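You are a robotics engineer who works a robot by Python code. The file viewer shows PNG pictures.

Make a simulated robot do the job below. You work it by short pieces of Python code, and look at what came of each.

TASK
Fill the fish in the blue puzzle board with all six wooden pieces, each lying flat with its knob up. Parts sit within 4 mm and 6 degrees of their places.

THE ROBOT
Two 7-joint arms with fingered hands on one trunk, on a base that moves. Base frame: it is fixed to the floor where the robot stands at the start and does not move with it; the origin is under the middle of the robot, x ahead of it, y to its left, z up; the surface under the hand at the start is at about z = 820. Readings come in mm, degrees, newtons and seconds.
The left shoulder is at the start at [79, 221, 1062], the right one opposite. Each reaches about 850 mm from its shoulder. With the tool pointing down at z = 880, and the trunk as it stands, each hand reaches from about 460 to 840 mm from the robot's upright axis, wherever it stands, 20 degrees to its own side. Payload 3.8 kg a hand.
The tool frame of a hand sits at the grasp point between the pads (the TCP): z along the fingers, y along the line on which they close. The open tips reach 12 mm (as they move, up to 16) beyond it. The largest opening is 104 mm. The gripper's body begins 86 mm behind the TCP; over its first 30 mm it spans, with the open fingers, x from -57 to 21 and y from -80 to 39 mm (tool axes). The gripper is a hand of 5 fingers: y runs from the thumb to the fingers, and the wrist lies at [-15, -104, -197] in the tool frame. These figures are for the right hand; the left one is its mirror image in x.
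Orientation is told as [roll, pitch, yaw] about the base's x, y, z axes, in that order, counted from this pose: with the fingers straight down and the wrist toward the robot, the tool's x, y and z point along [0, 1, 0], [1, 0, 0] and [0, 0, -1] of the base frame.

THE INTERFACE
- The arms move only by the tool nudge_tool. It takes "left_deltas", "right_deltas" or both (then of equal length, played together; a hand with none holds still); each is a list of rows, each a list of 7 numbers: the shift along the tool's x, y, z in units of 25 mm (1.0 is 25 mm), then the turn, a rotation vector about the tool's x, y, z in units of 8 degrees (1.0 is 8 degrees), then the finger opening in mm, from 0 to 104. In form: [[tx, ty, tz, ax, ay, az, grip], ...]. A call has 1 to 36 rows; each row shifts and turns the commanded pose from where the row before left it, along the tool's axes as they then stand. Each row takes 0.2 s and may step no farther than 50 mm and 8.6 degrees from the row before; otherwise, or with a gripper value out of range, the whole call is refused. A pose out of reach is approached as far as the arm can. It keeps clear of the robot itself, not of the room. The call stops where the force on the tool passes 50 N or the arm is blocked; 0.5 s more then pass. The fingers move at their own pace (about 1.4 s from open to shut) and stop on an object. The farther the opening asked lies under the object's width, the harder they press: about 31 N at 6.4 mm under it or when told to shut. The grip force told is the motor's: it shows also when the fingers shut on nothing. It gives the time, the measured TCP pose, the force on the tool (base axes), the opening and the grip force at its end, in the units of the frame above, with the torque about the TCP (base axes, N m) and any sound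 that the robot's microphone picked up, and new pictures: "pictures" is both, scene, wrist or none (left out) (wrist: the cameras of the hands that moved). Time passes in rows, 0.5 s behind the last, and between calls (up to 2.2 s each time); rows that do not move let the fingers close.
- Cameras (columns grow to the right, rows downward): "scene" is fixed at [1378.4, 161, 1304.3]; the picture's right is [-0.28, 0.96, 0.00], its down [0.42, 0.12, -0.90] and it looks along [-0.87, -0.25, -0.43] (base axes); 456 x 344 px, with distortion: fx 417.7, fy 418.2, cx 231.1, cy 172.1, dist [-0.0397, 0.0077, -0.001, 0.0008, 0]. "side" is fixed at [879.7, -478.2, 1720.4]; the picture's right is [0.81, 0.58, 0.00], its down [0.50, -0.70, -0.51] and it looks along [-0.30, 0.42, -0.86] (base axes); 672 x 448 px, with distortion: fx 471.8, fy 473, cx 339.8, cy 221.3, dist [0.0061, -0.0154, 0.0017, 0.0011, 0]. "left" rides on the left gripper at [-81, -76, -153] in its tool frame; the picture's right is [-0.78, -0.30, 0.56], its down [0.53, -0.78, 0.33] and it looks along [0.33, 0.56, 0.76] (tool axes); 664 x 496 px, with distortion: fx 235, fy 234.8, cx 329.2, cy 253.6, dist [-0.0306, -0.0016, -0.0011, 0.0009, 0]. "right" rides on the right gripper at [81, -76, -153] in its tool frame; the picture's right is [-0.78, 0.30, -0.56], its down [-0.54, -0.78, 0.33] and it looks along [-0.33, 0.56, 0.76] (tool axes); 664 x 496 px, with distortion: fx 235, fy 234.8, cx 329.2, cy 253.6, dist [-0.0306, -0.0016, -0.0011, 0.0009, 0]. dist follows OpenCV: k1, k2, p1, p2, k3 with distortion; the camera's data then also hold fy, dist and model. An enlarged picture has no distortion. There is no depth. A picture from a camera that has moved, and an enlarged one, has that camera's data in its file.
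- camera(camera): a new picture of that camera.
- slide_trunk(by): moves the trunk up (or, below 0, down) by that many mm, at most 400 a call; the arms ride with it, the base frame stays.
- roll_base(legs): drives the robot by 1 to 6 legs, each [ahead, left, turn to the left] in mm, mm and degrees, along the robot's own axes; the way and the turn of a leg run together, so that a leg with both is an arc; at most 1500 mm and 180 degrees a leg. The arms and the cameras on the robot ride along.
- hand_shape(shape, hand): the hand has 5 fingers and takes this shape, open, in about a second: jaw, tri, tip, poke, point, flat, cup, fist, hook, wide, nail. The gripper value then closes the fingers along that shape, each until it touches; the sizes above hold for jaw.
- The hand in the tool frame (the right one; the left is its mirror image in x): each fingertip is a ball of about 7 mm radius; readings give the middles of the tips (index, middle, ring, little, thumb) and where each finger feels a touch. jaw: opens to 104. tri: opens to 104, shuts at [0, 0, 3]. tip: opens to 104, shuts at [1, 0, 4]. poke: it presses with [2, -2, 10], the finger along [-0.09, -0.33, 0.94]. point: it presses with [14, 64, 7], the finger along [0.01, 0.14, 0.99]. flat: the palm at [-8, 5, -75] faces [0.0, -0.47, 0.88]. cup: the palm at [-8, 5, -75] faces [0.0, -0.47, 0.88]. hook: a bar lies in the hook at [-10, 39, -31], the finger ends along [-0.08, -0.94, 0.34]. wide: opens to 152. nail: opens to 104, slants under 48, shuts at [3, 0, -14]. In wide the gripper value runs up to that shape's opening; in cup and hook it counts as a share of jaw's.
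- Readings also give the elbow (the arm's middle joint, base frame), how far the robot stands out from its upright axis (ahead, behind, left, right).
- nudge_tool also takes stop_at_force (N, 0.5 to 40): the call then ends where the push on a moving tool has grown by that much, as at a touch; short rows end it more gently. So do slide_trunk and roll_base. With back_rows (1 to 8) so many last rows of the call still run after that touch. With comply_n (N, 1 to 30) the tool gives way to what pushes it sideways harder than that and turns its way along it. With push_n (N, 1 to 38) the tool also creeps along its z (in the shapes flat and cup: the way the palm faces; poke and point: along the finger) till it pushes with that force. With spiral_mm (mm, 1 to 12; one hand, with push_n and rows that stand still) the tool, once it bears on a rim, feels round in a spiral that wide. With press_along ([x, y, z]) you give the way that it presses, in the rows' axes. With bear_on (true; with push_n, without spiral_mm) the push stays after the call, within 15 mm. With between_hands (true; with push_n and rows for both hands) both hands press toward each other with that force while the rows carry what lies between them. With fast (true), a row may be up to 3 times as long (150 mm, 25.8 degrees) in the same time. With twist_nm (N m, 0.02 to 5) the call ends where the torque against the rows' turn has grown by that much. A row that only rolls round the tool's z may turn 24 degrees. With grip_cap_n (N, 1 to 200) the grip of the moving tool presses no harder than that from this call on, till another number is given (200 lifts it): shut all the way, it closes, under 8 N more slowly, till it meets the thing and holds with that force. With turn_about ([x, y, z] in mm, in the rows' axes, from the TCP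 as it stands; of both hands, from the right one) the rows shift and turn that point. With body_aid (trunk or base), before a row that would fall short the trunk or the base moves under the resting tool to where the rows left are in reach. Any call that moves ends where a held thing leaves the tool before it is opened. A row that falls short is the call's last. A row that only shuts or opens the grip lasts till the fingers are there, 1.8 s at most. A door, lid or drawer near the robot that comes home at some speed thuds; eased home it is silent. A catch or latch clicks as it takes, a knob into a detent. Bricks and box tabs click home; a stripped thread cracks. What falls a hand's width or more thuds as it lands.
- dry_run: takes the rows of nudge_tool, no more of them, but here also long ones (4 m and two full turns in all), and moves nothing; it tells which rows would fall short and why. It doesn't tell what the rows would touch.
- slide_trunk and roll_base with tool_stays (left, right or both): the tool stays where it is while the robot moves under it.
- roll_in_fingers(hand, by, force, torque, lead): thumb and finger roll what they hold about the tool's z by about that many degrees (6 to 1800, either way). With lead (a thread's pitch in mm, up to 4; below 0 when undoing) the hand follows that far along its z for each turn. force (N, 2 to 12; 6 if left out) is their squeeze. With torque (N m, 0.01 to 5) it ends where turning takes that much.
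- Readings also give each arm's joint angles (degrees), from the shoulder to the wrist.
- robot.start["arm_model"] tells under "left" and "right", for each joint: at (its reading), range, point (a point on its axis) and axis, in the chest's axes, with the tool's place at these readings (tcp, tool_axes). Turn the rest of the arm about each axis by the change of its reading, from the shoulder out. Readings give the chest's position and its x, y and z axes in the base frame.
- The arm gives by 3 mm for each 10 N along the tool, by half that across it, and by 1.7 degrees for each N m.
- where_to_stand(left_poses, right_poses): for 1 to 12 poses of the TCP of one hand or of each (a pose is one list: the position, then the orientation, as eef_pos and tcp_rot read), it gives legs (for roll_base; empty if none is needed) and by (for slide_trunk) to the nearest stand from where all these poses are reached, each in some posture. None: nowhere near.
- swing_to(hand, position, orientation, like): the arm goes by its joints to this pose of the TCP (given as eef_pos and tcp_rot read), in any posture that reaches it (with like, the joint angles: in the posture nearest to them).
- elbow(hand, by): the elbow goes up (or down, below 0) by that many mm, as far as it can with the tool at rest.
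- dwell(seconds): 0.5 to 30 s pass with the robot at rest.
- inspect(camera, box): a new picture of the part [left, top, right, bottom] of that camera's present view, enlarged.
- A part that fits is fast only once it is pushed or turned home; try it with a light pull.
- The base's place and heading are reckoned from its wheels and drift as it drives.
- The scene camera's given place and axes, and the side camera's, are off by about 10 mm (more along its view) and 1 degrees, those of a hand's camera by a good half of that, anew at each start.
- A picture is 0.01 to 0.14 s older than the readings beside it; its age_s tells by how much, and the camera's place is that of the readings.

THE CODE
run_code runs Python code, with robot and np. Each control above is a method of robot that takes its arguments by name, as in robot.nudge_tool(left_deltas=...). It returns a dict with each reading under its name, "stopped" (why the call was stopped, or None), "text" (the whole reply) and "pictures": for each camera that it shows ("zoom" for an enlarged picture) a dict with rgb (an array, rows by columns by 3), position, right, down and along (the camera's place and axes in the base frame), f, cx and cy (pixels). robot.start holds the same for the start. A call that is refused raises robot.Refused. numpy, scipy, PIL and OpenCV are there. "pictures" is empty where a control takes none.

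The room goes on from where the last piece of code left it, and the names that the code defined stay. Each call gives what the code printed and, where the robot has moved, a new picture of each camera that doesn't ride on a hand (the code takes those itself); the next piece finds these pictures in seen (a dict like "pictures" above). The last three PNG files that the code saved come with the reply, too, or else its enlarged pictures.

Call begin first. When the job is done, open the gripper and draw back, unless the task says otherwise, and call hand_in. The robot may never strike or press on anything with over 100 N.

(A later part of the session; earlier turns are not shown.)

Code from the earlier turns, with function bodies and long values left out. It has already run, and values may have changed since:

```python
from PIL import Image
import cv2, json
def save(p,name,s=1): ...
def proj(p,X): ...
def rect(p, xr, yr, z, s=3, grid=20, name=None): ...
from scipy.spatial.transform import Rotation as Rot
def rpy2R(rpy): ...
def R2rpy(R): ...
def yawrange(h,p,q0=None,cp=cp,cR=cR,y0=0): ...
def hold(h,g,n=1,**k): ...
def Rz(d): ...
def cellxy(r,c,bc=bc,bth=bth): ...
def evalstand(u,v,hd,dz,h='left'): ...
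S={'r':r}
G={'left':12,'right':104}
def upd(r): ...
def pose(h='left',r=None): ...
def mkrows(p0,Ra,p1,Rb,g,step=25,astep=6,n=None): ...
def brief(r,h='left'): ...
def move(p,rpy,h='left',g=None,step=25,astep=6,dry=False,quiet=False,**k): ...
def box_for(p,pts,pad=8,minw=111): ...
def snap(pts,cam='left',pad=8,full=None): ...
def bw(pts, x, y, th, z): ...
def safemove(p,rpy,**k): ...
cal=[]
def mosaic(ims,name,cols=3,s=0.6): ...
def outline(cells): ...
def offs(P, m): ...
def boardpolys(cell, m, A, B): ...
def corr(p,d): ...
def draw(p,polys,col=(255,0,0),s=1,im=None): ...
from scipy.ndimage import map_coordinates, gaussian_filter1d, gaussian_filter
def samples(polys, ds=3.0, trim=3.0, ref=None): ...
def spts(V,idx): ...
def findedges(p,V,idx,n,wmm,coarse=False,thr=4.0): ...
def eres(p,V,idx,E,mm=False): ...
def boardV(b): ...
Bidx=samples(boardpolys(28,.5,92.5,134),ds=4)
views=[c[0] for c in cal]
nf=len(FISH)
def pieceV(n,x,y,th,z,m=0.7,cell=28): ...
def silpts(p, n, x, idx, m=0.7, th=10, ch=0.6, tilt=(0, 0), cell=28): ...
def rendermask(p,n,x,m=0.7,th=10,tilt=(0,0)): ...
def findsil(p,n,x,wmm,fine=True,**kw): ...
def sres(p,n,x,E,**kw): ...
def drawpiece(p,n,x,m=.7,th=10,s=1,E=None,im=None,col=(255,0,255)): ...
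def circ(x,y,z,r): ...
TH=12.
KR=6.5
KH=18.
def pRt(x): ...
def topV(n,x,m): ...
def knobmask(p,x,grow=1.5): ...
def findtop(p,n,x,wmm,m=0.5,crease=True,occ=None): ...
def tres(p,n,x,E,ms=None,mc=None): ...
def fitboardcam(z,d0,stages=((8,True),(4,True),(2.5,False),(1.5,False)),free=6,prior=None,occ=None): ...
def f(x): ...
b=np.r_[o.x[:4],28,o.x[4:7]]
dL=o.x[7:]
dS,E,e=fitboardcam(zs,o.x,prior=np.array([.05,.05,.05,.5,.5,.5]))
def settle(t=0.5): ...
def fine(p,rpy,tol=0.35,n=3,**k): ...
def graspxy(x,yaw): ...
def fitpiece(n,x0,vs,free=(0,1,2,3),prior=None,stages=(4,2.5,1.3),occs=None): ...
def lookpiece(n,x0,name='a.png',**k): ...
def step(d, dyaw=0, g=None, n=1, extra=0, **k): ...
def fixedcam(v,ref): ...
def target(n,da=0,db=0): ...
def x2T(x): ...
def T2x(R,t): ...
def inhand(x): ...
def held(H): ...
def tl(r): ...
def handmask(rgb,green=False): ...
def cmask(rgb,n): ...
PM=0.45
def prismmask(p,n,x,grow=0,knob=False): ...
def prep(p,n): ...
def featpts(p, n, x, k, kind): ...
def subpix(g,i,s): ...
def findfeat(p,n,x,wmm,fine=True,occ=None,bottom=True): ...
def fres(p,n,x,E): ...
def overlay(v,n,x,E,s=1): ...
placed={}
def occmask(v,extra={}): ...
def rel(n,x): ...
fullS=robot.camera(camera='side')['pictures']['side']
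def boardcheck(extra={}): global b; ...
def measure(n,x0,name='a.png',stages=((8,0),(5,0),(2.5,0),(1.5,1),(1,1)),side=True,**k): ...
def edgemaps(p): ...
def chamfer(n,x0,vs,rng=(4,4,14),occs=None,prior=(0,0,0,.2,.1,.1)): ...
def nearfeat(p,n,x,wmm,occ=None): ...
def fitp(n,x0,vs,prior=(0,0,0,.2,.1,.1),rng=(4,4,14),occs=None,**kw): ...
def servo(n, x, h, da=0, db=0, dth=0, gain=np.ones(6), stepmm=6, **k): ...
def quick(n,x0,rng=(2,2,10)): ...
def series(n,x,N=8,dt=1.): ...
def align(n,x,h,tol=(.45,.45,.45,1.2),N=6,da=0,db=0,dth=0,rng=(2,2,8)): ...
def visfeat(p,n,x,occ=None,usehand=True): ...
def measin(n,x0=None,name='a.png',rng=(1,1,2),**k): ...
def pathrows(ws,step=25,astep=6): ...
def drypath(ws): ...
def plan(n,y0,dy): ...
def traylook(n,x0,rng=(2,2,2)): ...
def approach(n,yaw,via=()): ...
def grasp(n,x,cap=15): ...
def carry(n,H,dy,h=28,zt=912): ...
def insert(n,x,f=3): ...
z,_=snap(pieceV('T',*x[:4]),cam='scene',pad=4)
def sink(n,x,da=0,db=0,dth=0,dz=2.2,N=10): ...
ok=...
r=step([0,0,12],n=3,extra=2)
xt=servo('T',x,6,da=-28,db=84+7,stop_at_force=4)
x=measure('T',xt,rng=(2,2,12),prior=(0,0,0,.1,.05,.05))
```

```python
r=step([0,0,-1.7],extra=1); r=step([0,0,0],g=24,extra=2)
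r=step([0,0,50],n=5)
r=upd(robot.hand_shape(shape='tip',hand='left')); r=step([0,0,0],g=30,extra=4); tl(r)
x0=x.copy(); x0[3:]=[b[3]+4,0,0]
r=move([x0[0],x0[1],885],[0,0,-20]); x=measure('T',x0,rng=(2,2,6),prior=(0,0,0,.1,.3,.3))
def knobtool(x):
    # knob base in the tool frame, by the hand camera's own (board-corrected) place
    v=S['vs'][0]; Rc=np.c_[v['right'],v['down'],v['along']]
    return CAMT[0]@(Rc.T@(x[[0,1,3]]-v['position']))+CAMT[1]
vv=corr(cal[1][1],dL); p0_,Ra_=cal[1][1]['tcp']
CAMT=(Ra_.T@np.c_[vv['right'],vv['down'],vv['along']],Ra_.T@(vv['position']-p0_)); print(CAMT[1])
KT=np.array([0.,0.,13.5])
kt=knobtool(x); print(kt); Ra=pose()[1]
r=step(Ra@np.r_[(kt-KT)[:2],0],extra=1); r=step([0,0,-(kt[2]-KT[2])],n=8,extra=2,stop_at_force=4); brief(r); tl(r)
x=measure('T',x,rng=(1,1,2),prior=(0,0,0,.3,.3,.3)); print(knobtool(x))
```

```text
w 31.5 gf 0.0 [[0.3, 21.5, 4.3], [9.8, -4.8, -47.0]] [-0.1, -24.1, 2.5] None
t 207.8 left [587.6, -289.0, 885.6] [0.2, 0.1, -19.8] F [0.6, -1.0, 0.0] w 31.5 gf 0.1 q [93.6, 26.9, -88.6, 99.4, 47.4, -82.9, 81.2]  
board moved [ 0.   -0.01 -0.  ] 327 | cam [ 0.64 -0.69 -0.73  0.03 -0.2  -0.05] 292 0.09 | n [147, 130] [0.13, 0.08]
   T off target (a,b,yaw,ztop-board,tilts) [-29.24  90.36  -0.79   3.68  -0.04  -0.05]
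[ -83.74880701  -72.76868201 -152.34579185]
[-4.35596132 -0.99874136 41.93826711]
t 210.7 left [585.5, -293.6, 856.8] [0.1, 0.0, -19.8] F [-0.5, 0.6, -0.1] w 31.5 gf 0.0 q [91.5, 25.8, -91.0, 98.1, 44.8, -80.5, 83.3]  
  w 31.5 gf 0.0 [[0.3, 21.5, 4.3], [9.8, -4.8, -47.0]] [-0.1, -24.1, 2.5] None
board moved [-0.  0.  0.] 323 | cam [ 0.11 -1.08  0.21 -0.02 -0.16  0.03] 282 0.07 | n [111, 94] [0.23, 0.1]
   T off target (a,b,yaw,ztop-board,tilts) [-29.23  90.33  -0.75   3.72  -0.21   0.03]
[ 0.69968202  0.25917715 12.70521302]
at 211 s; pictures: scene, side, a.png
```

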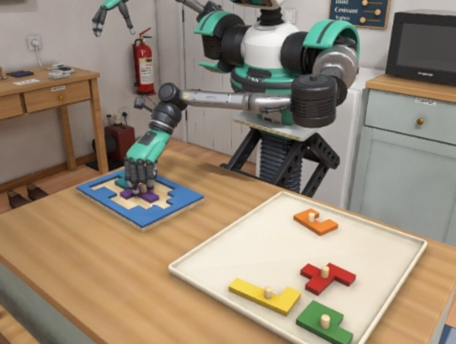

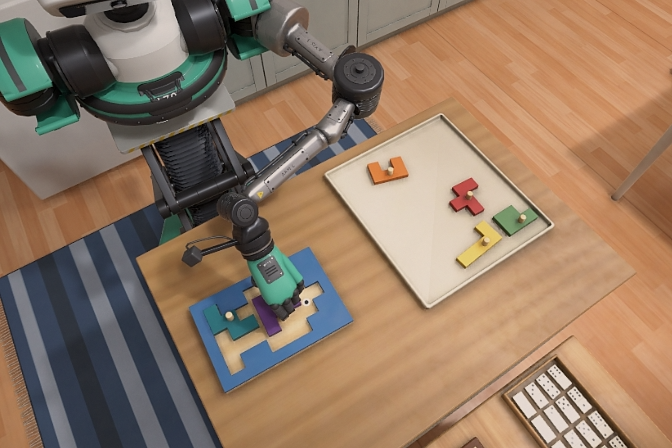

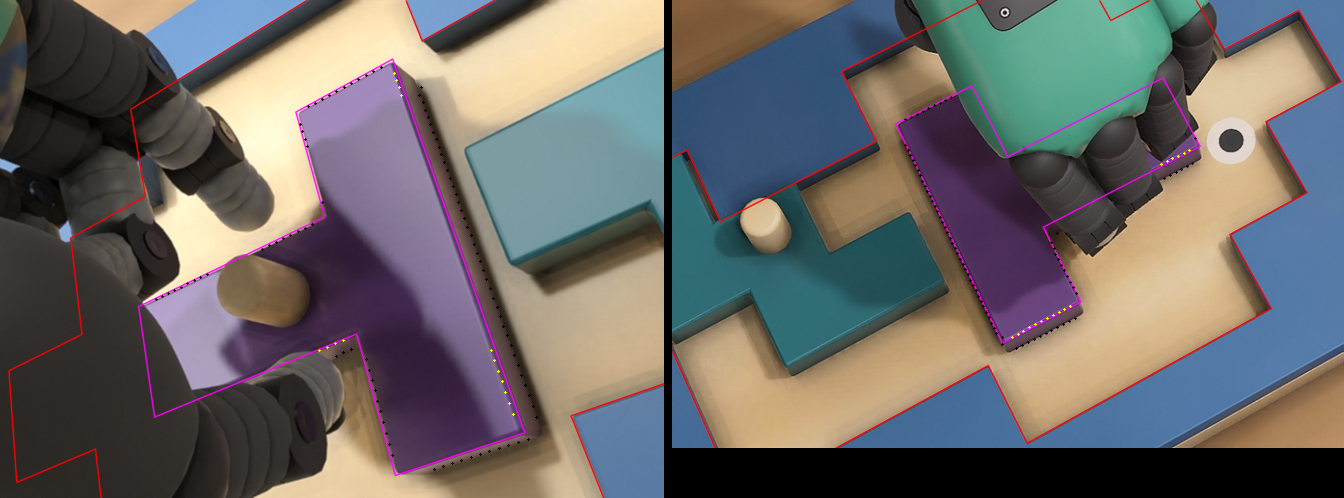

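```python
r=step(Ra@np.array([.4,0,-.5]),g=19,extra=2)
r=step([0,0,0],g=0,extra=8,grip_cap_n=6); tl(r); r=settle(1); tl(r)
x=quick('T',x); H=inhand(x); print(x.round(1))
r=step([0,0,5],n=3,extra=2); tl(r)
x=series('T',held(H),10,1.5); tl(S['r'])
Image.fromarray(overlay(*S['qv'],s=1.3)).save('a.png')
```

```text
w 0.2 gf 5.9 [[-3.5, 3.5, 4.0], [8.5, -1.3, -59.5]] [-0.7, -5.1, 3.4] None
  w 0.2 gf 5.6 [[-3.5, 3.5, 4.0], [8.5, -1.3, -59.5]] [-0.7, -5.1, 3.4] None
[ 590.6 -283.4  153.7  840.2   -0.6    0.7]
  w 0.2 gf 6.3 [[-3.5, 3.5, 4.0], [8.5, -1.3, -59.5]] [-0.7, -5.1, 3.4] None
218.7 w 0.2 gf 6.0 inhand [ 12.9   3.7 173.2  20.7  -1.2   0.4] [-3.5, 3.5, 4.0] [8.5, -1.3, -59.5] [-0.7, -5.1, 3.4]
220.2 w 0.2 gf 5.5 inhand [ 13.1   3.7 173.1  20.9  -1.3   0.1] [-3.5, 3.5, 4.0] [8.5, -1.3, -59.5] [-0.7, -5.1, 3.4]
221.7 w 0.2 gf 5.9 inhand [ 13.1   3.7 173.   21.1  -1.5  -0. ] [-3.5, 3.5, 4.0] [8.5, -1.3, -59.5] [-0.7, -5.1, 3.4]
223.2 w 0.2 gf 6.1 inhand [ 13.1   3.7 173.1  21.1  -1.7   0.2] [-3.5, 3.5, 4.0] [8.5, -1.3, -59.5] [-0.7, -5.1, 3.4]
224.7 w 0.2 gf 5.6 inhand [ 13.    3.7 173.3  21.1  -2.    0.5] [-3.5, 3.5, 4.0] [8.5, -1.3, -59.5] [-0.7, -5.1, 3.4]
226.2 w 0.2 gf 5.9 inhand [ 13.1   3.7 173.1  21.1  -1.6   0.1] [-3.5, 3.5, 4.0] [8.5, -1.3, -59.5] [-0.7, -5.1, 3.4]
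227.7 w 0.2 gf 6.4 inhand [ 13.1   3.8 173.   21.1  -1.5  -0.1] [-3.5, 3.5, 4.0] [8.5, -1.3, -59.5] [-0.7, -5.1, 3.4]
229.2 w 0.2 gf 6.0 inhand [ 13.1   3.7 173.3  21.1  -1.9   0.5] [-3.5, 3.5, 4.0] [8.5, -1.3, -59.5] [-0.7, -5.1, 3.4]
230.7 w 0.2 gf 6.2 inhand [ 13.    3.8 173.1  21.1  -1.7   0.3] [-3.5, 3.5, 4.0] [8.5, -1.3, -59.5] [-0.7, -5.1, 3.4]
232.2 w 0.2 gf 5.7 inhand [ 13.1   3.7 173.3  21.   -1.8   0.5] [-3.5, 3.5, 4.0] [8.5, -1.3, -59.5] [-0.7, -5.1, 3.4]
  w 0.2 gf 5.7 [[-3.5, 3.5, 4.0], [8.5, -1.3, -59.5]] [-0.7, -5.1, 3.4] None
at 232 s; pictures: scene, side, a.png
```

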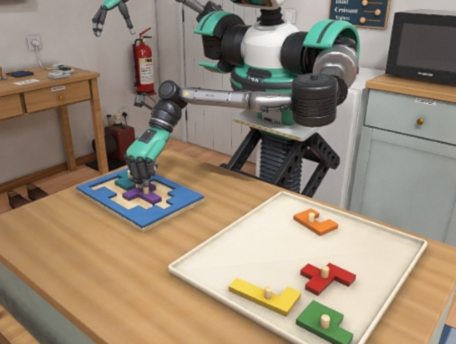

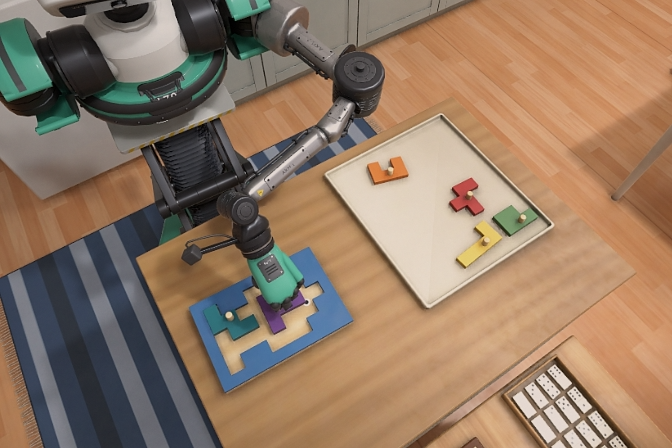

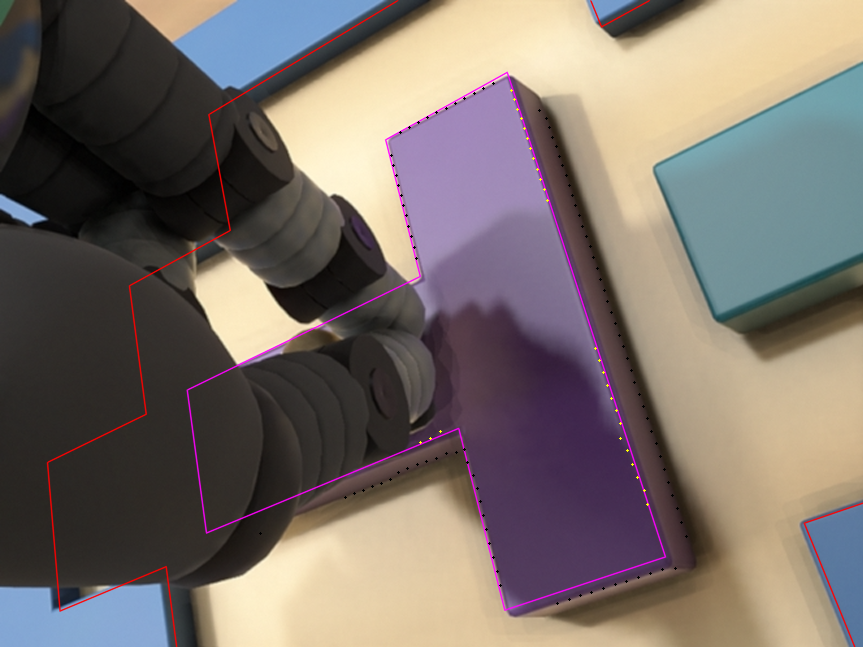

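```python
r=step([0,0,40],n=4); r=upd(robot.hand_shape(shape='tri',hand='left')); r=step([0,0,0],g=32,extra=4)
x0=x.copy(); x0[3:]=[b[3]+4,0,0]
x=measure('T',x0,rng=(4,4,6),prior=(0,0,0,.1,.3,.3))
KT=np.array([0.2,1.0,13.5])
def downto(n,x):
    kt=knobtool(x); Ra=pose()[1]
    r=step(Ra@np.r_[(kt-KT)[:2],0],n=2,extra=1); r=step([0,0,-(kt[2]-KT[2])+.5],n=8,extra=2,stop_at_force=4); brief(r)
    x=measure(n,x,rng=(1,1,2),prior=(0,0,0,.3,.3,.3)); kt=knobtool(x); print(kt.round(2))
    if np.linalg.norm(kt-KT)>.8: r=step(Ra@(kt-KT)*.8,extra=1)
    return x
x=downto('T',x)
r=step([0,0,0],g=18,extra=1)
r=step([0,0,0],g=0,extra=8,grip_cap_n=4); tl(r); r=settle(1); tl(r)
x=quick('T',x); H=inhand(x); print(x.round(1))
r=step([0,0,5],n=3,extra=2); tl(r)
x=series('T',held(H),12,1.5); tl(S['r'])
Image.fromarray(overlay(*S['qv'],s=1.3)).save('a.png')
```

```text
board moved [ 0. -0.  0.] 328 | cam [ 1.11 -0.57  0.08 -0.06 -0.22 -0.02] 294 0.08 | n [169, 117] [0.18, 0.07]
   T off target (a,b,yaw,ztop-board,tilts) [-28.87  99.78  -0.96   3.74  -0.08   0.28]
t 240.0 left [587.7, -285.3, 857.5] [0.0, 0.0, -19.8] F [-0.4, -0.3, 0.3] w 33.6 gf 0.1 q [91.0, 27.6, -90.4, 99.5, 44.5, -80.5, 82.6]  
board moved [0.   0.01 0.  ] 325 | cam [ 0.28 -0.25  0.07  0.01 -0.15  0.01] 273 0.08 | n [149, 88] [0.35, 0.07]
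   T off target (a,b,yaw,ztop-board,tilts) [-28.95  99.5   -1.05   3.52  -0.1   -0.35]
[ 0.25  1.59 13.54]
  w 1.7 gf 3.8 [[-6.9, 6.5, 2.4], [7.8, 12.2, 5.3]] [0.8, -10.3, 3.3] [[-3.2, 4.8, 2.8], [5.6, 7.3, 5.2], None, None, [1.3, -4.5, 4.3]]
  w 1.8 gf 4.7 [[-6.9, 6.5, 2.4], [9.3, 11.7, 4.4]] [0.8, -10.3, 3.3] [[-3.3, 5.0, 2.6], [5.8, 6.9, 4.4], None, None, [1.3, -3.8, 4.2]]
[ 589.4 -284.3  157.6  843.4   -0.1    1.7]
  w 2.3 gf 4.0 [[-6.9, 6.5, 2.4], [8.7, 11.0, 3.7]] [0.8, -10.3, 3.3] [[-3.0, 5.7, 2.2], [7.1, 6.5, 4.6], None, None, [0.7, -4.3, 4.0]]
247.9 w 2.3 gf 4.3 inhand [  2.8  -0.7 178.7  11.9  -2.    2.1] [-6.9, 6.5, 2.4] [8.7, 11.0, 3.7] [0.8, -10.3, 3.3]
249.4 w 1.7 gf 4.3 inhand [  3.1  -0.7 176.6  12.5  -4.    3.1] [-7.5, 6.9, 4.0] [8.5, 11.8, 4.8] [0.8, -10.3, 3.3]
250.9 w 1.7 gf 4.1 inhand [  3.   -0.8 176.5  12.3  -3.1   3.2] [-7.5, 6.9, 4.0] [8.5, 11.8, 4.8] [0.8, -10.3, 3.3]
252.4 w 1.7 gf 3.8 inhand [  3.   -0.8 177.6  12.2  -2.5   2.8] [-7.5, 6.9, 4.0] [8.5, 11.8, 4.8] [0.8, -10.3, 3.3]
253.9 w 1.7 gf 3.7 inhand [  2.9  -0.8 177.6  11.9  -2.3   2.8] [-7.5, 6.9, 4.0] [8.5, 11.8, 4.8] [0.8, -10.3, 3.3]
255.4 w 1.7 gf 4.4 inhand [  2.8  -0.8 177.6  11.8  -2.1   2.8] [-7.5, 6.9, 4.0] [8.5, 11.8, 4.8] [0.8, -10.3, 3.3]
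256.9 w 1.7 gf 4.6 inhand [  2.7  -0.9 177.7  11.7  -2.    2.9] [-7.5, 6.9, 4.0] [8.5, 11.8, 4.8] [0.8, -10.3, 3.3]
258.4 w 1.7 gf 4.6 inhand [  2.8  -0.9 177.7  11.7  -2.    3. ] [-7.5, 6.9, 4.0] [8.5, 11.8, 4.8] [0.8, -10.3, 3.3]
259.9 w 1.7 gf 4.8 inhand [  2.8  -0.9 177.6  11.8  -2.2   3. ] [-7.5, 6.9, 4.0] [8.5, 11.8, 4.8] [0.8, -10.3, 3.3]
261.4 w 1.7 gf 3.7 inhand [  2.8  -0.9 177.7  11.7  -2.    2.9] [-7.5, 6.9, 4.0] [8.5, 11.8, 4.8] [0.8, -10.3, 3.3]
262.9 w 1.7 gf 4.1 inhand [  4.9   0.3 176.4  14.2   1.9  -2.2] [-7.5, 6.9, 4.0] [8.5, 11.8, 4.8] [0.8, -10.3, 3.3]
264.4 w 1.7 gf 3.9 inhand [  5.    1.4 177.   14.9   2.1  -0.5] [-7.5, 6.9, 4.0] [8.5, 11.8, 4.8] [0.8, -10.3, 3.3]
  w 1.7 gf 3.9 [[-7.5, 6.9, 4.0], [8.5, 11.8, 4.8]] [0.8, -10.3, 3.3] [[-3.3, 4.9, 3.0], [6.4, 7.0, 5.5], None, None, [1.2, -3.6, 4.0]]
at 264 s; pictures: scene, side, a.png
```

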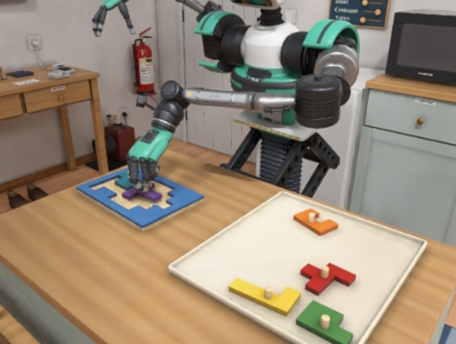

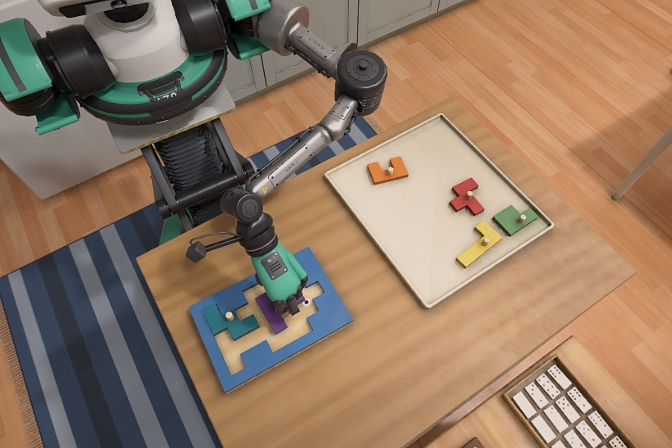

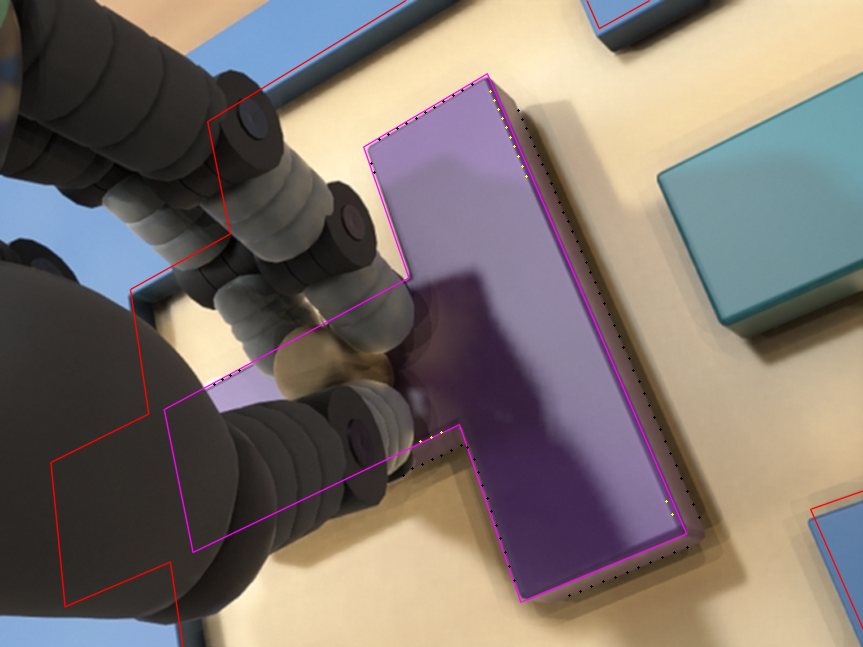

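```python
x=measure('T',held(H),rng=(3,3,4),prior=(0,0,0,.1,.05,.05))
r=step([0,0,17],n=3); x[3]+=17
xt=servo('T',x,24,da=.25,db=-.45); tl(S['r'])
x=measure('T',xt,rng=(2,2,8),prior=(0,0,0,.1,.05,.05))
x,ok=align('T',x,17.8,da=.25,db=-.45,tol=(.45,.45,.5,1.3),N=4); print(ok); tl(S['r'])
if ok: x,ok=sink('T',x,.25,-.45); print(ok); tl(S['r'])
```

```text
board moved [-0.   -0.01  0.  ] 324 | cam [ 1.27 -1.35 -0.21 -0.   -0.18 -0.07] 300 0.09 | n [108, 108] [0.08, 0.06]
   T off target (a,b,yaw,ztop-board,tilts) [-29.09  99.38   3.25   8.65   2.28  -0.54]
t 270.0 left [570.8, -388.2, 881.2] [-2.6, 0.1, -23.0] F [0.4, 0.6, 0.1] w 0.0 gf 3.0 q [93.3, 10.0, -88.2, 80.9, 47.6, -78.0, 78.8] STOP: stopped in row 20 (left hand): the held thing left the tool; the commanded pose is now the measured one
   >> stopped in row 20 (left hand): the held thing left the tool; the commanded pose is now the measured one
  w 0.0 gf 3.0 [[-8.5, 6.1, 4.3], [8.6, 7.3, 3.6]] [-1.5, -4.7, 2.3] None
board moved [-0.55 -0.23 -0.05] 311 | cam [ 0.42  0.14 -0.41 -0.02 -0.01  0.01] 232 0.13 | n [87, 80] [0.18, 0.3]
   T off target (a,b,yaw,ztop-board,tilts) [-0.47 -1.85  0.92  8.63 12.1   4.71]
t 272.0 left [569.6, -379.9, 890.2] [-12.1, -8.9, -22.9] F [0.5, 0.4, 0.0] w 0.0 gf 4.5 q [90.3, 19.3, -88.2, 95.0, 35.6, -71.9, 89.7]  
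board moved [-0.    0.01 -0.  ] 304 | cam [ 0.86 -0.86  0.73 -0.1  -0.14  0.04] 176 0.16 | n [86, 85] [0.24, 0.21]
   T off target (a,b,yaw,ztop-board,tilts) [ 0.69 -0.88 -0.46  5.28  8.97  7.47]
t 273.9 left [564.7, -371.8, 898.5] [-17.6, -19.1, -21.5] F [0.7, -0.7, 0.2] w 0.0 gf 4.4 q [88.1, 24.5, -90.7, 104.6, 20.3, -70.3, 100.5]  
board moved [ 0.   -0.01  0.01] 294 | cam [-0.09 -0.67  0.25 -0.08 -0.07 -0.04] 158 0.07 | n [55, 120] [0.35, 0.18]
   T off target (a,b,yaw,ztop-board,tilts) [ 2.84  0.9   0.69 17.51 -1.17 -1.51]
t 274.8 left [563.2, -371.9, 900.1] [-17.1, -17.7, -22.2] F [-1.2, -0.3, -0.2] w 0.0 gf 3.8 q [88.5, 24.0, -90.2, 104.0, 22.8, -70.3, 98.9]  
board moved [-0.  0. -0.] 295 | cam [-0.13 -1.86  0.69 -0.04  0.01 -0.01] 162 0.07 | n [59, 115] [0.16, 0.18]
   T off target (a,b,yaw,ztop-board,tilts) [ 3.24  1.06  0.63 18.38 -0.68 -0.98]
t 275.6 left [559.1, -373.3, 900.3] [-16.6, -16.3, -23.1] F [-0.3, 0.5, -0.1] w 0.0 gf 4.2 q [88.9, 24.0, -89.8, 103.8, 25.0, -70.1, 97.3]  
board moved [-0.01  0.01 -0.  ] 301 | cam [ 0.04 -0.71 -0.57  0.06  0.02 -0.07] 162 0.07 | n [56, 117] [0.16, 0.16]
   T off target (a,b,yaw,ztop-board,tilts) [ 3.29  1.05  0.61 18.56 -0.51 -1.32]
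False
  w 0.0 gf 4.2 [[-9.3, 4.9, 3.7], [7.8, 6.4, 3.8]] [-0.2, -3.9, 1.9] None
at 276 s; pictures: scene, side, a.png
```

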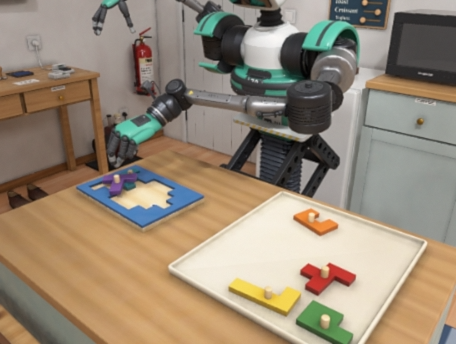

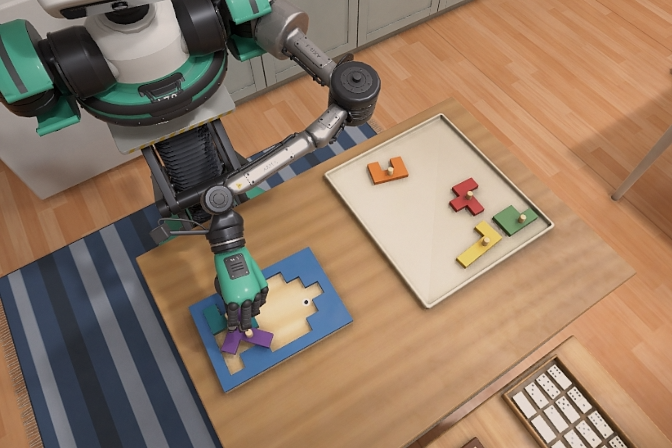

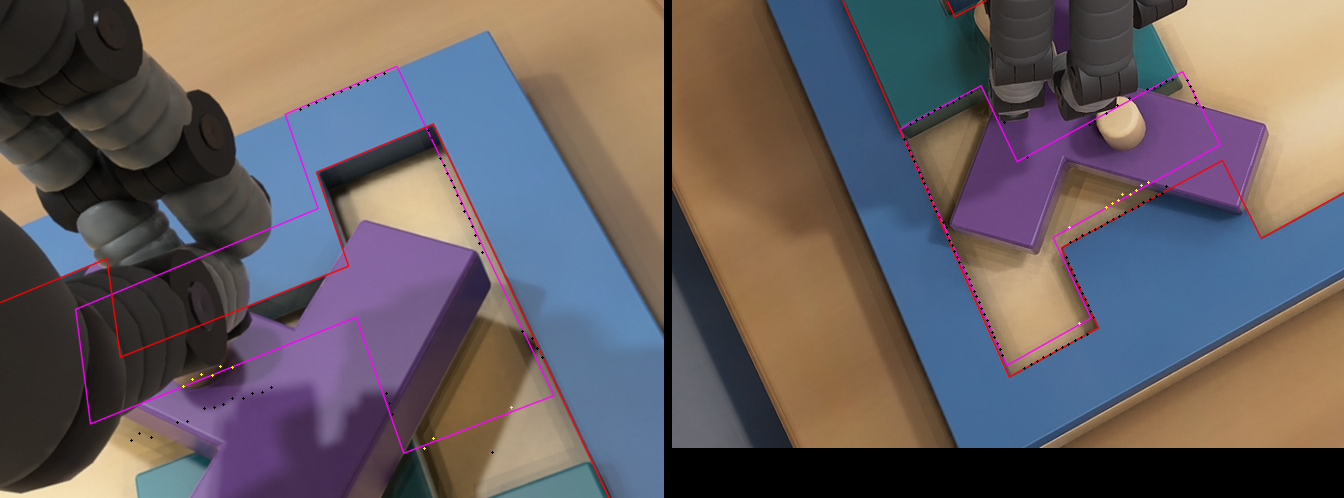

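```python
r=step([0,0,25],n=3,g=32)
r=safemove([570,-340,925],[0,0,-26]); settle()
f=robot.camera(camera='left')['pictures']['left']
c0=circ(560,-365,848,65)
z1,_=snap(c0,pad=4,full=f); z2,_=snap(c0,cam='side',pad=2,full=fullS); z3,_=snap(c0,cam='scene',pad=2)
mosaic([z1['rgb'],z2['rgb']],'a.png',cols=2,s=1); save(z3,'b.png',2)
rect(corr(z1,dL),(490,640),(-440,-290),853,s=5,grid=10,name='c.png');
```

```text
t 277.9 left [568.5, -338.1, 925.3] [-0.3, 0.2, -25.9] F [-0.4, -0.4, 0.4] w 32.8 gf 0.2 q [97.0, 19.4, -85.8, 93.4, 51.7, -82.9, 75.3]  
   elbow [509.5, 51.1, 1100.1]
at 278 s; pictures: scene, side, a.png, b.png, c.png
```

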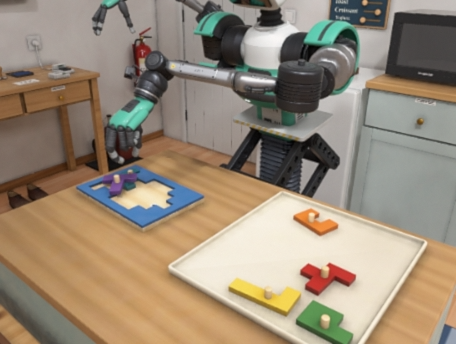

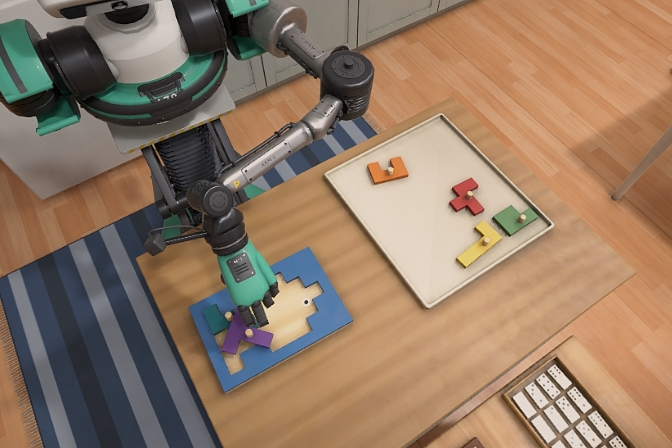

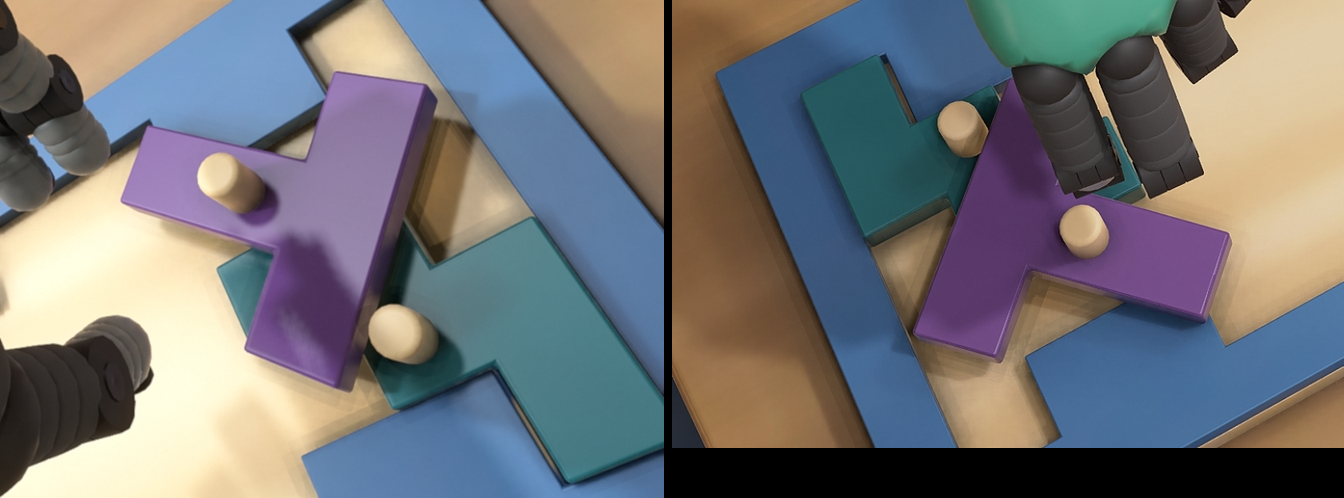

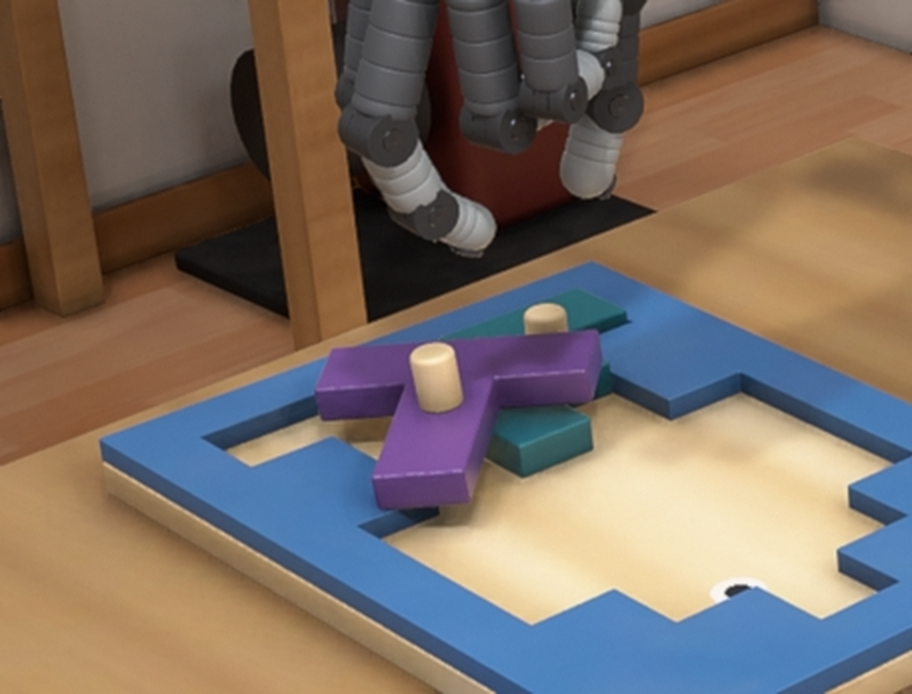

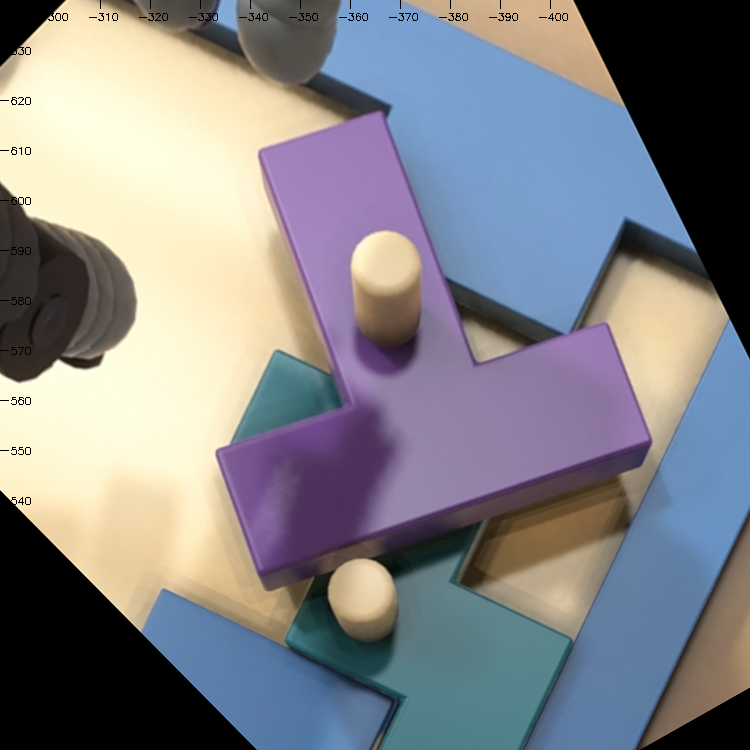

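```python
def knobclear(n,xa,xb):
    # least gap between the held piece and the knobs of placed pieces along a straight move
    worst=99
    for f_ in np.linspace(0,1,25):
        xx=xa+(xb-xa)*f_; V=topV(n,xx,PM)
        for m_,xp in placed.items():
            if m_==n: continue
            gz=V[:,2].min()-TH-(xp[3]+KH)
            gd=-cv2.pointPolygonTest(V[:,:2].astype(np.float32),(float(xp[0]),float(xp[1])),True)-KR
            worst=min(worst,max(gz,gd))
    return worst
def servo(n,x,h,da=0,db=0,dth=0,gain=np.ones(6),stepmm=6,**k):
    t=target(n,da,db); t[2]=x[2]+(t[2]+dth-x[2]+180)%360-180
    xt=np.r_[t,b[3]+h,0,0]; xt=x+(xt-x)*gain
    c=knobclear(n,x,xt); assert c>2.5,('knob in the way',c)
    assert np.hypot(*x[4:])<9,('tilt too large',x)
    R1,t1=pRt(x); R2,t2=pRt(xt); p0,Ra=pose(); D=R2@R1.T
    rows=mkrows(p0,Ra,t2+D@(p0-t1),D@Ra,G['left'],step=stepmm,astep=2)+[[0,0,0,0,0,0,G['left']]]*2
    r=upd(robot.nudge_tool(left_deltas=rows,**k)); brief(r)
    assert r.get('left_touch') is not None and 'left the tool' not in (r['stopped'] or ''),'grip lost'
    return xt
Wold=placed.pop('W')
x=measure('T',np.array([577,-367,108,853,0,0.]),rng=(3,3,4),prior=(0,0,0,.05,.02,.02)); placed['W']=Wold
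R,t=pRt(x); tilt=Rot.from_rotvec(np.radians([x[4],x[5],0])).as_matrix()
Rg=tilt@rpy2R([0,0,-66]); pg=t-Rg@KT; print(pg,R2rpy(Rg))
r=safemove(pg-Rg[:,2]*28,R2rpy(Rg)); settle()
Wold=placed.pop('W'); x=measure('T',x,rng=(1,1,2),prior=(0,0,0,.3,.3,.3)); placed['W']=Wold
kt=knobtool(x); print(kt)
```

```text
board moved [-0.02  0.01 -0.01] 345 | cam [-0.25 -0.68  0.24 -0.05 -0.12  0.12] 298 0.11 | n [170, 153] [0.09, 0.1]
   T off target (a,b,yaw,ztop-board,tilts) [ -4.15  19.2  -44.71  14.72   2.08   4.48]
[ 577.79410725 -367.02803877  867.76090521] [ -3.25292342   3.72078352 -66.10568779]
t 280.4 left [581.1, -368.2, 895.4] [-3.1, 3.9, -65.9] F [-0.4, -0.2, 0.1] w 32.8 gf 0.1 q [92.7, 19.2, -83.2, 78.4, 73.3, -60.6, 22.0]  
   elbow [506.0, 48.8, 1080.9]
board moved [ 0.   -0.02  0.  ] 328 | cam [ 0.17  0.08  0.08 -0.03 -0.11  0.05] 293 0.09 | n [163, 36] [0.11, 0.23]
   T off target (a,b,yaw,ztop-board,tilts) [ -4.23  19.07 -44.52  15.14   2.97   4.42]
[-2.17038762 -0.43400137 40.17541977]
at 281 s; pictures: scene, side, a.png
```

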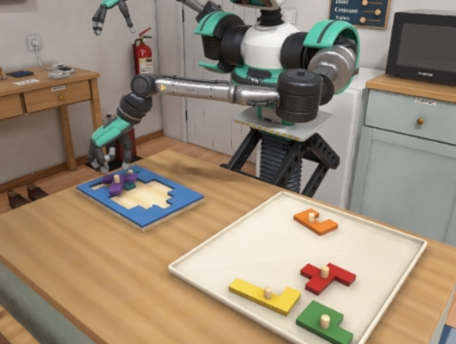

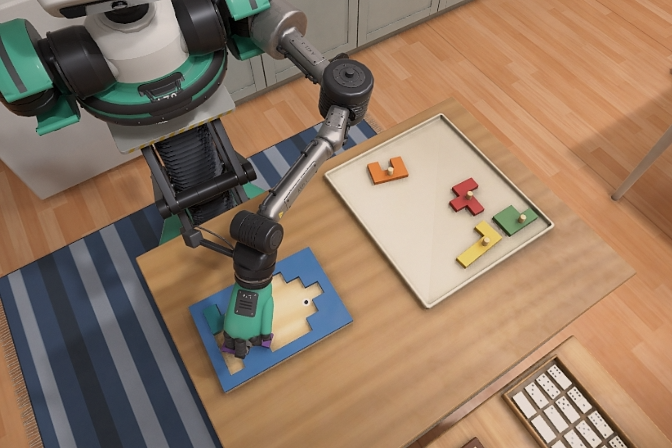

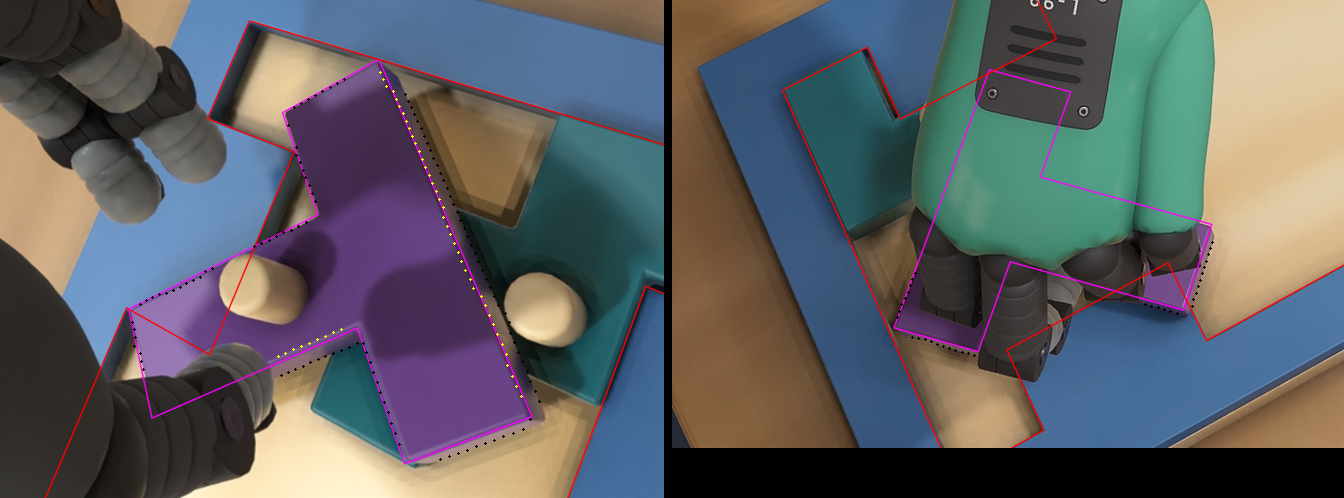

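```python
Ra=pose()[1]
r=step(Ra@np.r_[(kt-KT)[:2],0],extra=1); r=step(Ra@np.array([0,0,kt[2]-KT[2]-.3]),n=8,extra=2,stop_at_force=3); brief(r)
Wold=placed.pop('W'); x=measure('T',x,rng=(1,1,2),prior=(0,0,0,.3,.3,.3)); placed['W']=Wold
kt=knobtool(x); print(kt)
if np.linalg.norm(kt-KT)>.8: r=step(Ra@(kt-KT)*.8,extra=1)
r=step([0,0,0],g=18,extra=1)
r=step([0,0,0],g=0,extra=8,grip_cap_n=5); tl(r); r=settle(1); tl(r)
r=step([2,0,26],n=6,extra=2); tl(r); x[3]+=26; x[0]+=2
x=measure('T',x,rng=(3,3,10),prior=(0,0,0,.1,.05,.05))
```

```text
t 283.6 left [576.4, -366.4, 868.1] [-3.1, 3.9, -65.8] F [0.3, -0.2, 0.1] w 32.8 gf 0.0 q [90.1, 19.3, -84.3, 79.1, 70.7, -58.5, 23.2]  
board moved [ 0.  0. -0.] 332 | cam [ 1.89 -0.64 -0.12 -0.05 -0.13  0.1 ] 257 0.1 | n [138, 44] [0.15, 0.33]
   T off target (a,b,yaw,ztop-board,tilts) [ -4.67  19.51 -44.97  15.65   1.61   3.28]
[ 0.4459311  -0.37516933 12.09772154]
  w 3.5 gf 3.5 [[-9.0, 6.7, 4.2], [9.2, 9.9, 5.3]] [0.3, -11.6, 2.4] [[-3.3, 3.0, 3.7], [6.2, 6.0, 5.1], None, None, [0.5, -4.8, 3.2]]
  w 3.5 gf 3.1 [[-9.0, 6.7, 4.2], [9.2, 9.9, 5.3]] [0.3, -11.6, 2.4] [[-3.7, 4.2, 3.7], [6.1, 6.1, 5.3], None, None, [1.3, -5.0, 3.1]]
  w 2.7 gf 2.9 [[-9.0, 6.7, 4.2], [7.8, 9.5, 5.1]] [-0.8, -11.0, 2.5] [[-3.8, 3.6, 4.3], [5.8, 6.6, 5.0], None, None, [-0.1, -4.7, 3.6]]
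board moved [0.   0.01 0.01] 324 | cam [ 1.82 -0.34 -0.47 -0.05 -0.17  0.04] 258 0.07 | n [142, 47] [0.14, 0.05]
   T off target (a,b,yaw,ztop-board,tilts) [ -4.82  21.16 -37.61  42.62   4.37   1.12]
at 291 s; pictures: scene, side, a.png
```

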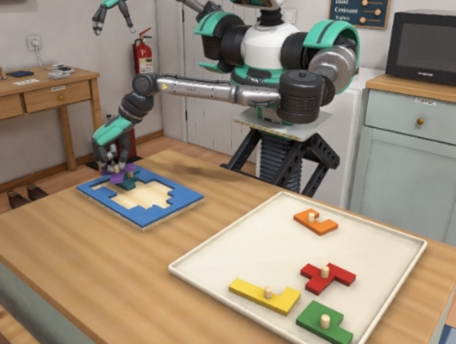

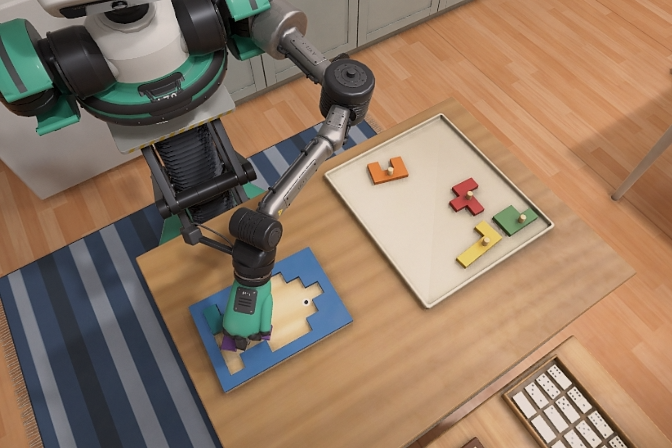

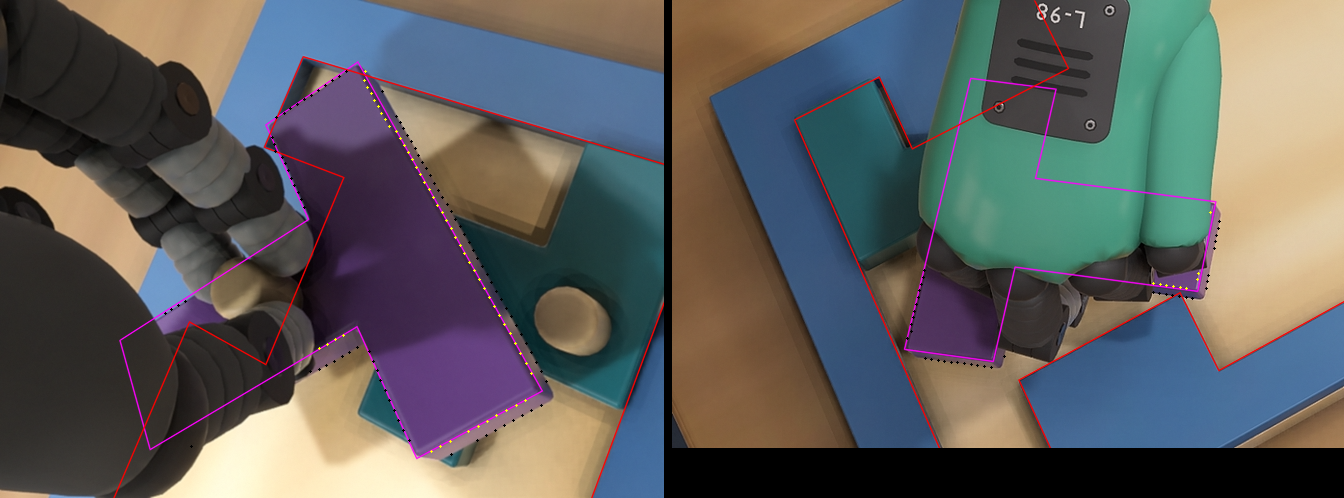

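```python
def measure(n,x0,name='a.png',side=True,over={},**k):
    ex={n:x0,**over}
    db,nb=boardcheck(ex)
    f=robot.camera(camera='left')['pictures']['left']
    zw,_=snap(boardV(b),pad=5,full=f); zw=corr(fixedcam(zw,f),dL); prep(zw,'B')
    d,E,e=fitboardcam(zw,np.zeros(6),stages=((3,False),(1.5,False)),prior=np.array([.6,.6,.6,4,4,4]),occ=occmask(zw,ex))
    zn,_=snap(pieceV(n,*x0[:4]),pad=12,full=f); vs=[corr(corr(fixedcam(zn,f),dL),d)]
    if side:
        zs,_=snap(pieceV(n,*x0[:4]),cam='side',pad=8,full=fullS); vs.append(corr(zs,dS))
    occs=[]
    for v in vs:
        M=np.zeros(v['rgb'].shape[:2],np.uint8)
        for m_,xx in over.items(): M|=prismmask(v,m_,xx,grow=1.5,knob=True)
        for m_,xx in placed.items():
            if m_!=n and x0[3]<xx[3]+KH: M|=knobmask(v,xx)
        occs.append(M)
    x,Es,er=fitp(n,x0,vs,occs=occs,**k)
    print('  ',n,'off (a,b,yaw,h,tilts)',rel(n,x).round(2),'| board',db.round(2),'| cam',d[:3].round(1),len(E),round(e,2),'| n',[len(E) for E in Es],er)
    if name: mosaic([overlay(v,n,x,E) for v,E in zip(vs,Es)],name,cols=2,s=1)
    S['vs']=vs; S['er']=er; return x
xt=servo('T',x,40,da=.25,db=-.45); tl(S['r'])
x=measure('T',xt,rng=(2,2,10),prior=(0,0,0,.1,.05,.05))
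measin('W',name='b.png',over={'T':x});
```

```text
t 294.8 left [572.4, -387.4, 893.6] [-3.8, -1.0, -28.3] F [-0.3, 0.0, -0.5] w 2.7 gf 3.8 q [94.1, 12.9, -87.8, 83.6, 49.0, -74.0, 74.6]  
  w 2.7 gf 3.8 [[-9.0, 6.7, 4.2], [7.8, 9.5, 5.1]] [-0.8, -11.0, 2.5] [[-4.3, 3.6, 3.7], [6.3, 6.3, 5.2], None, None, [0.0, -5.1, 2.7]]
   T off (a,b,yaw,h,tilts) [ 0.22 -0.88  0.01 39.44  0.02  0.54] | board [0.01 0.01 0.01] | cam [-0.2 -0.  -0.8] 216 0.14 | n [97, 111] [0.18, 0.07]
   W off (a,b,yaw,h,tilts) [-0.97 -1.55  0.31  4.67  1.76  0.69] | board [-0.  0. -0.] | cam [-0.2 -0.  -0.8] 216 0.14 | n [69, 26] [0.14, 0.42]
at 295 s; pictures: scene, side, a.png, b.png
```

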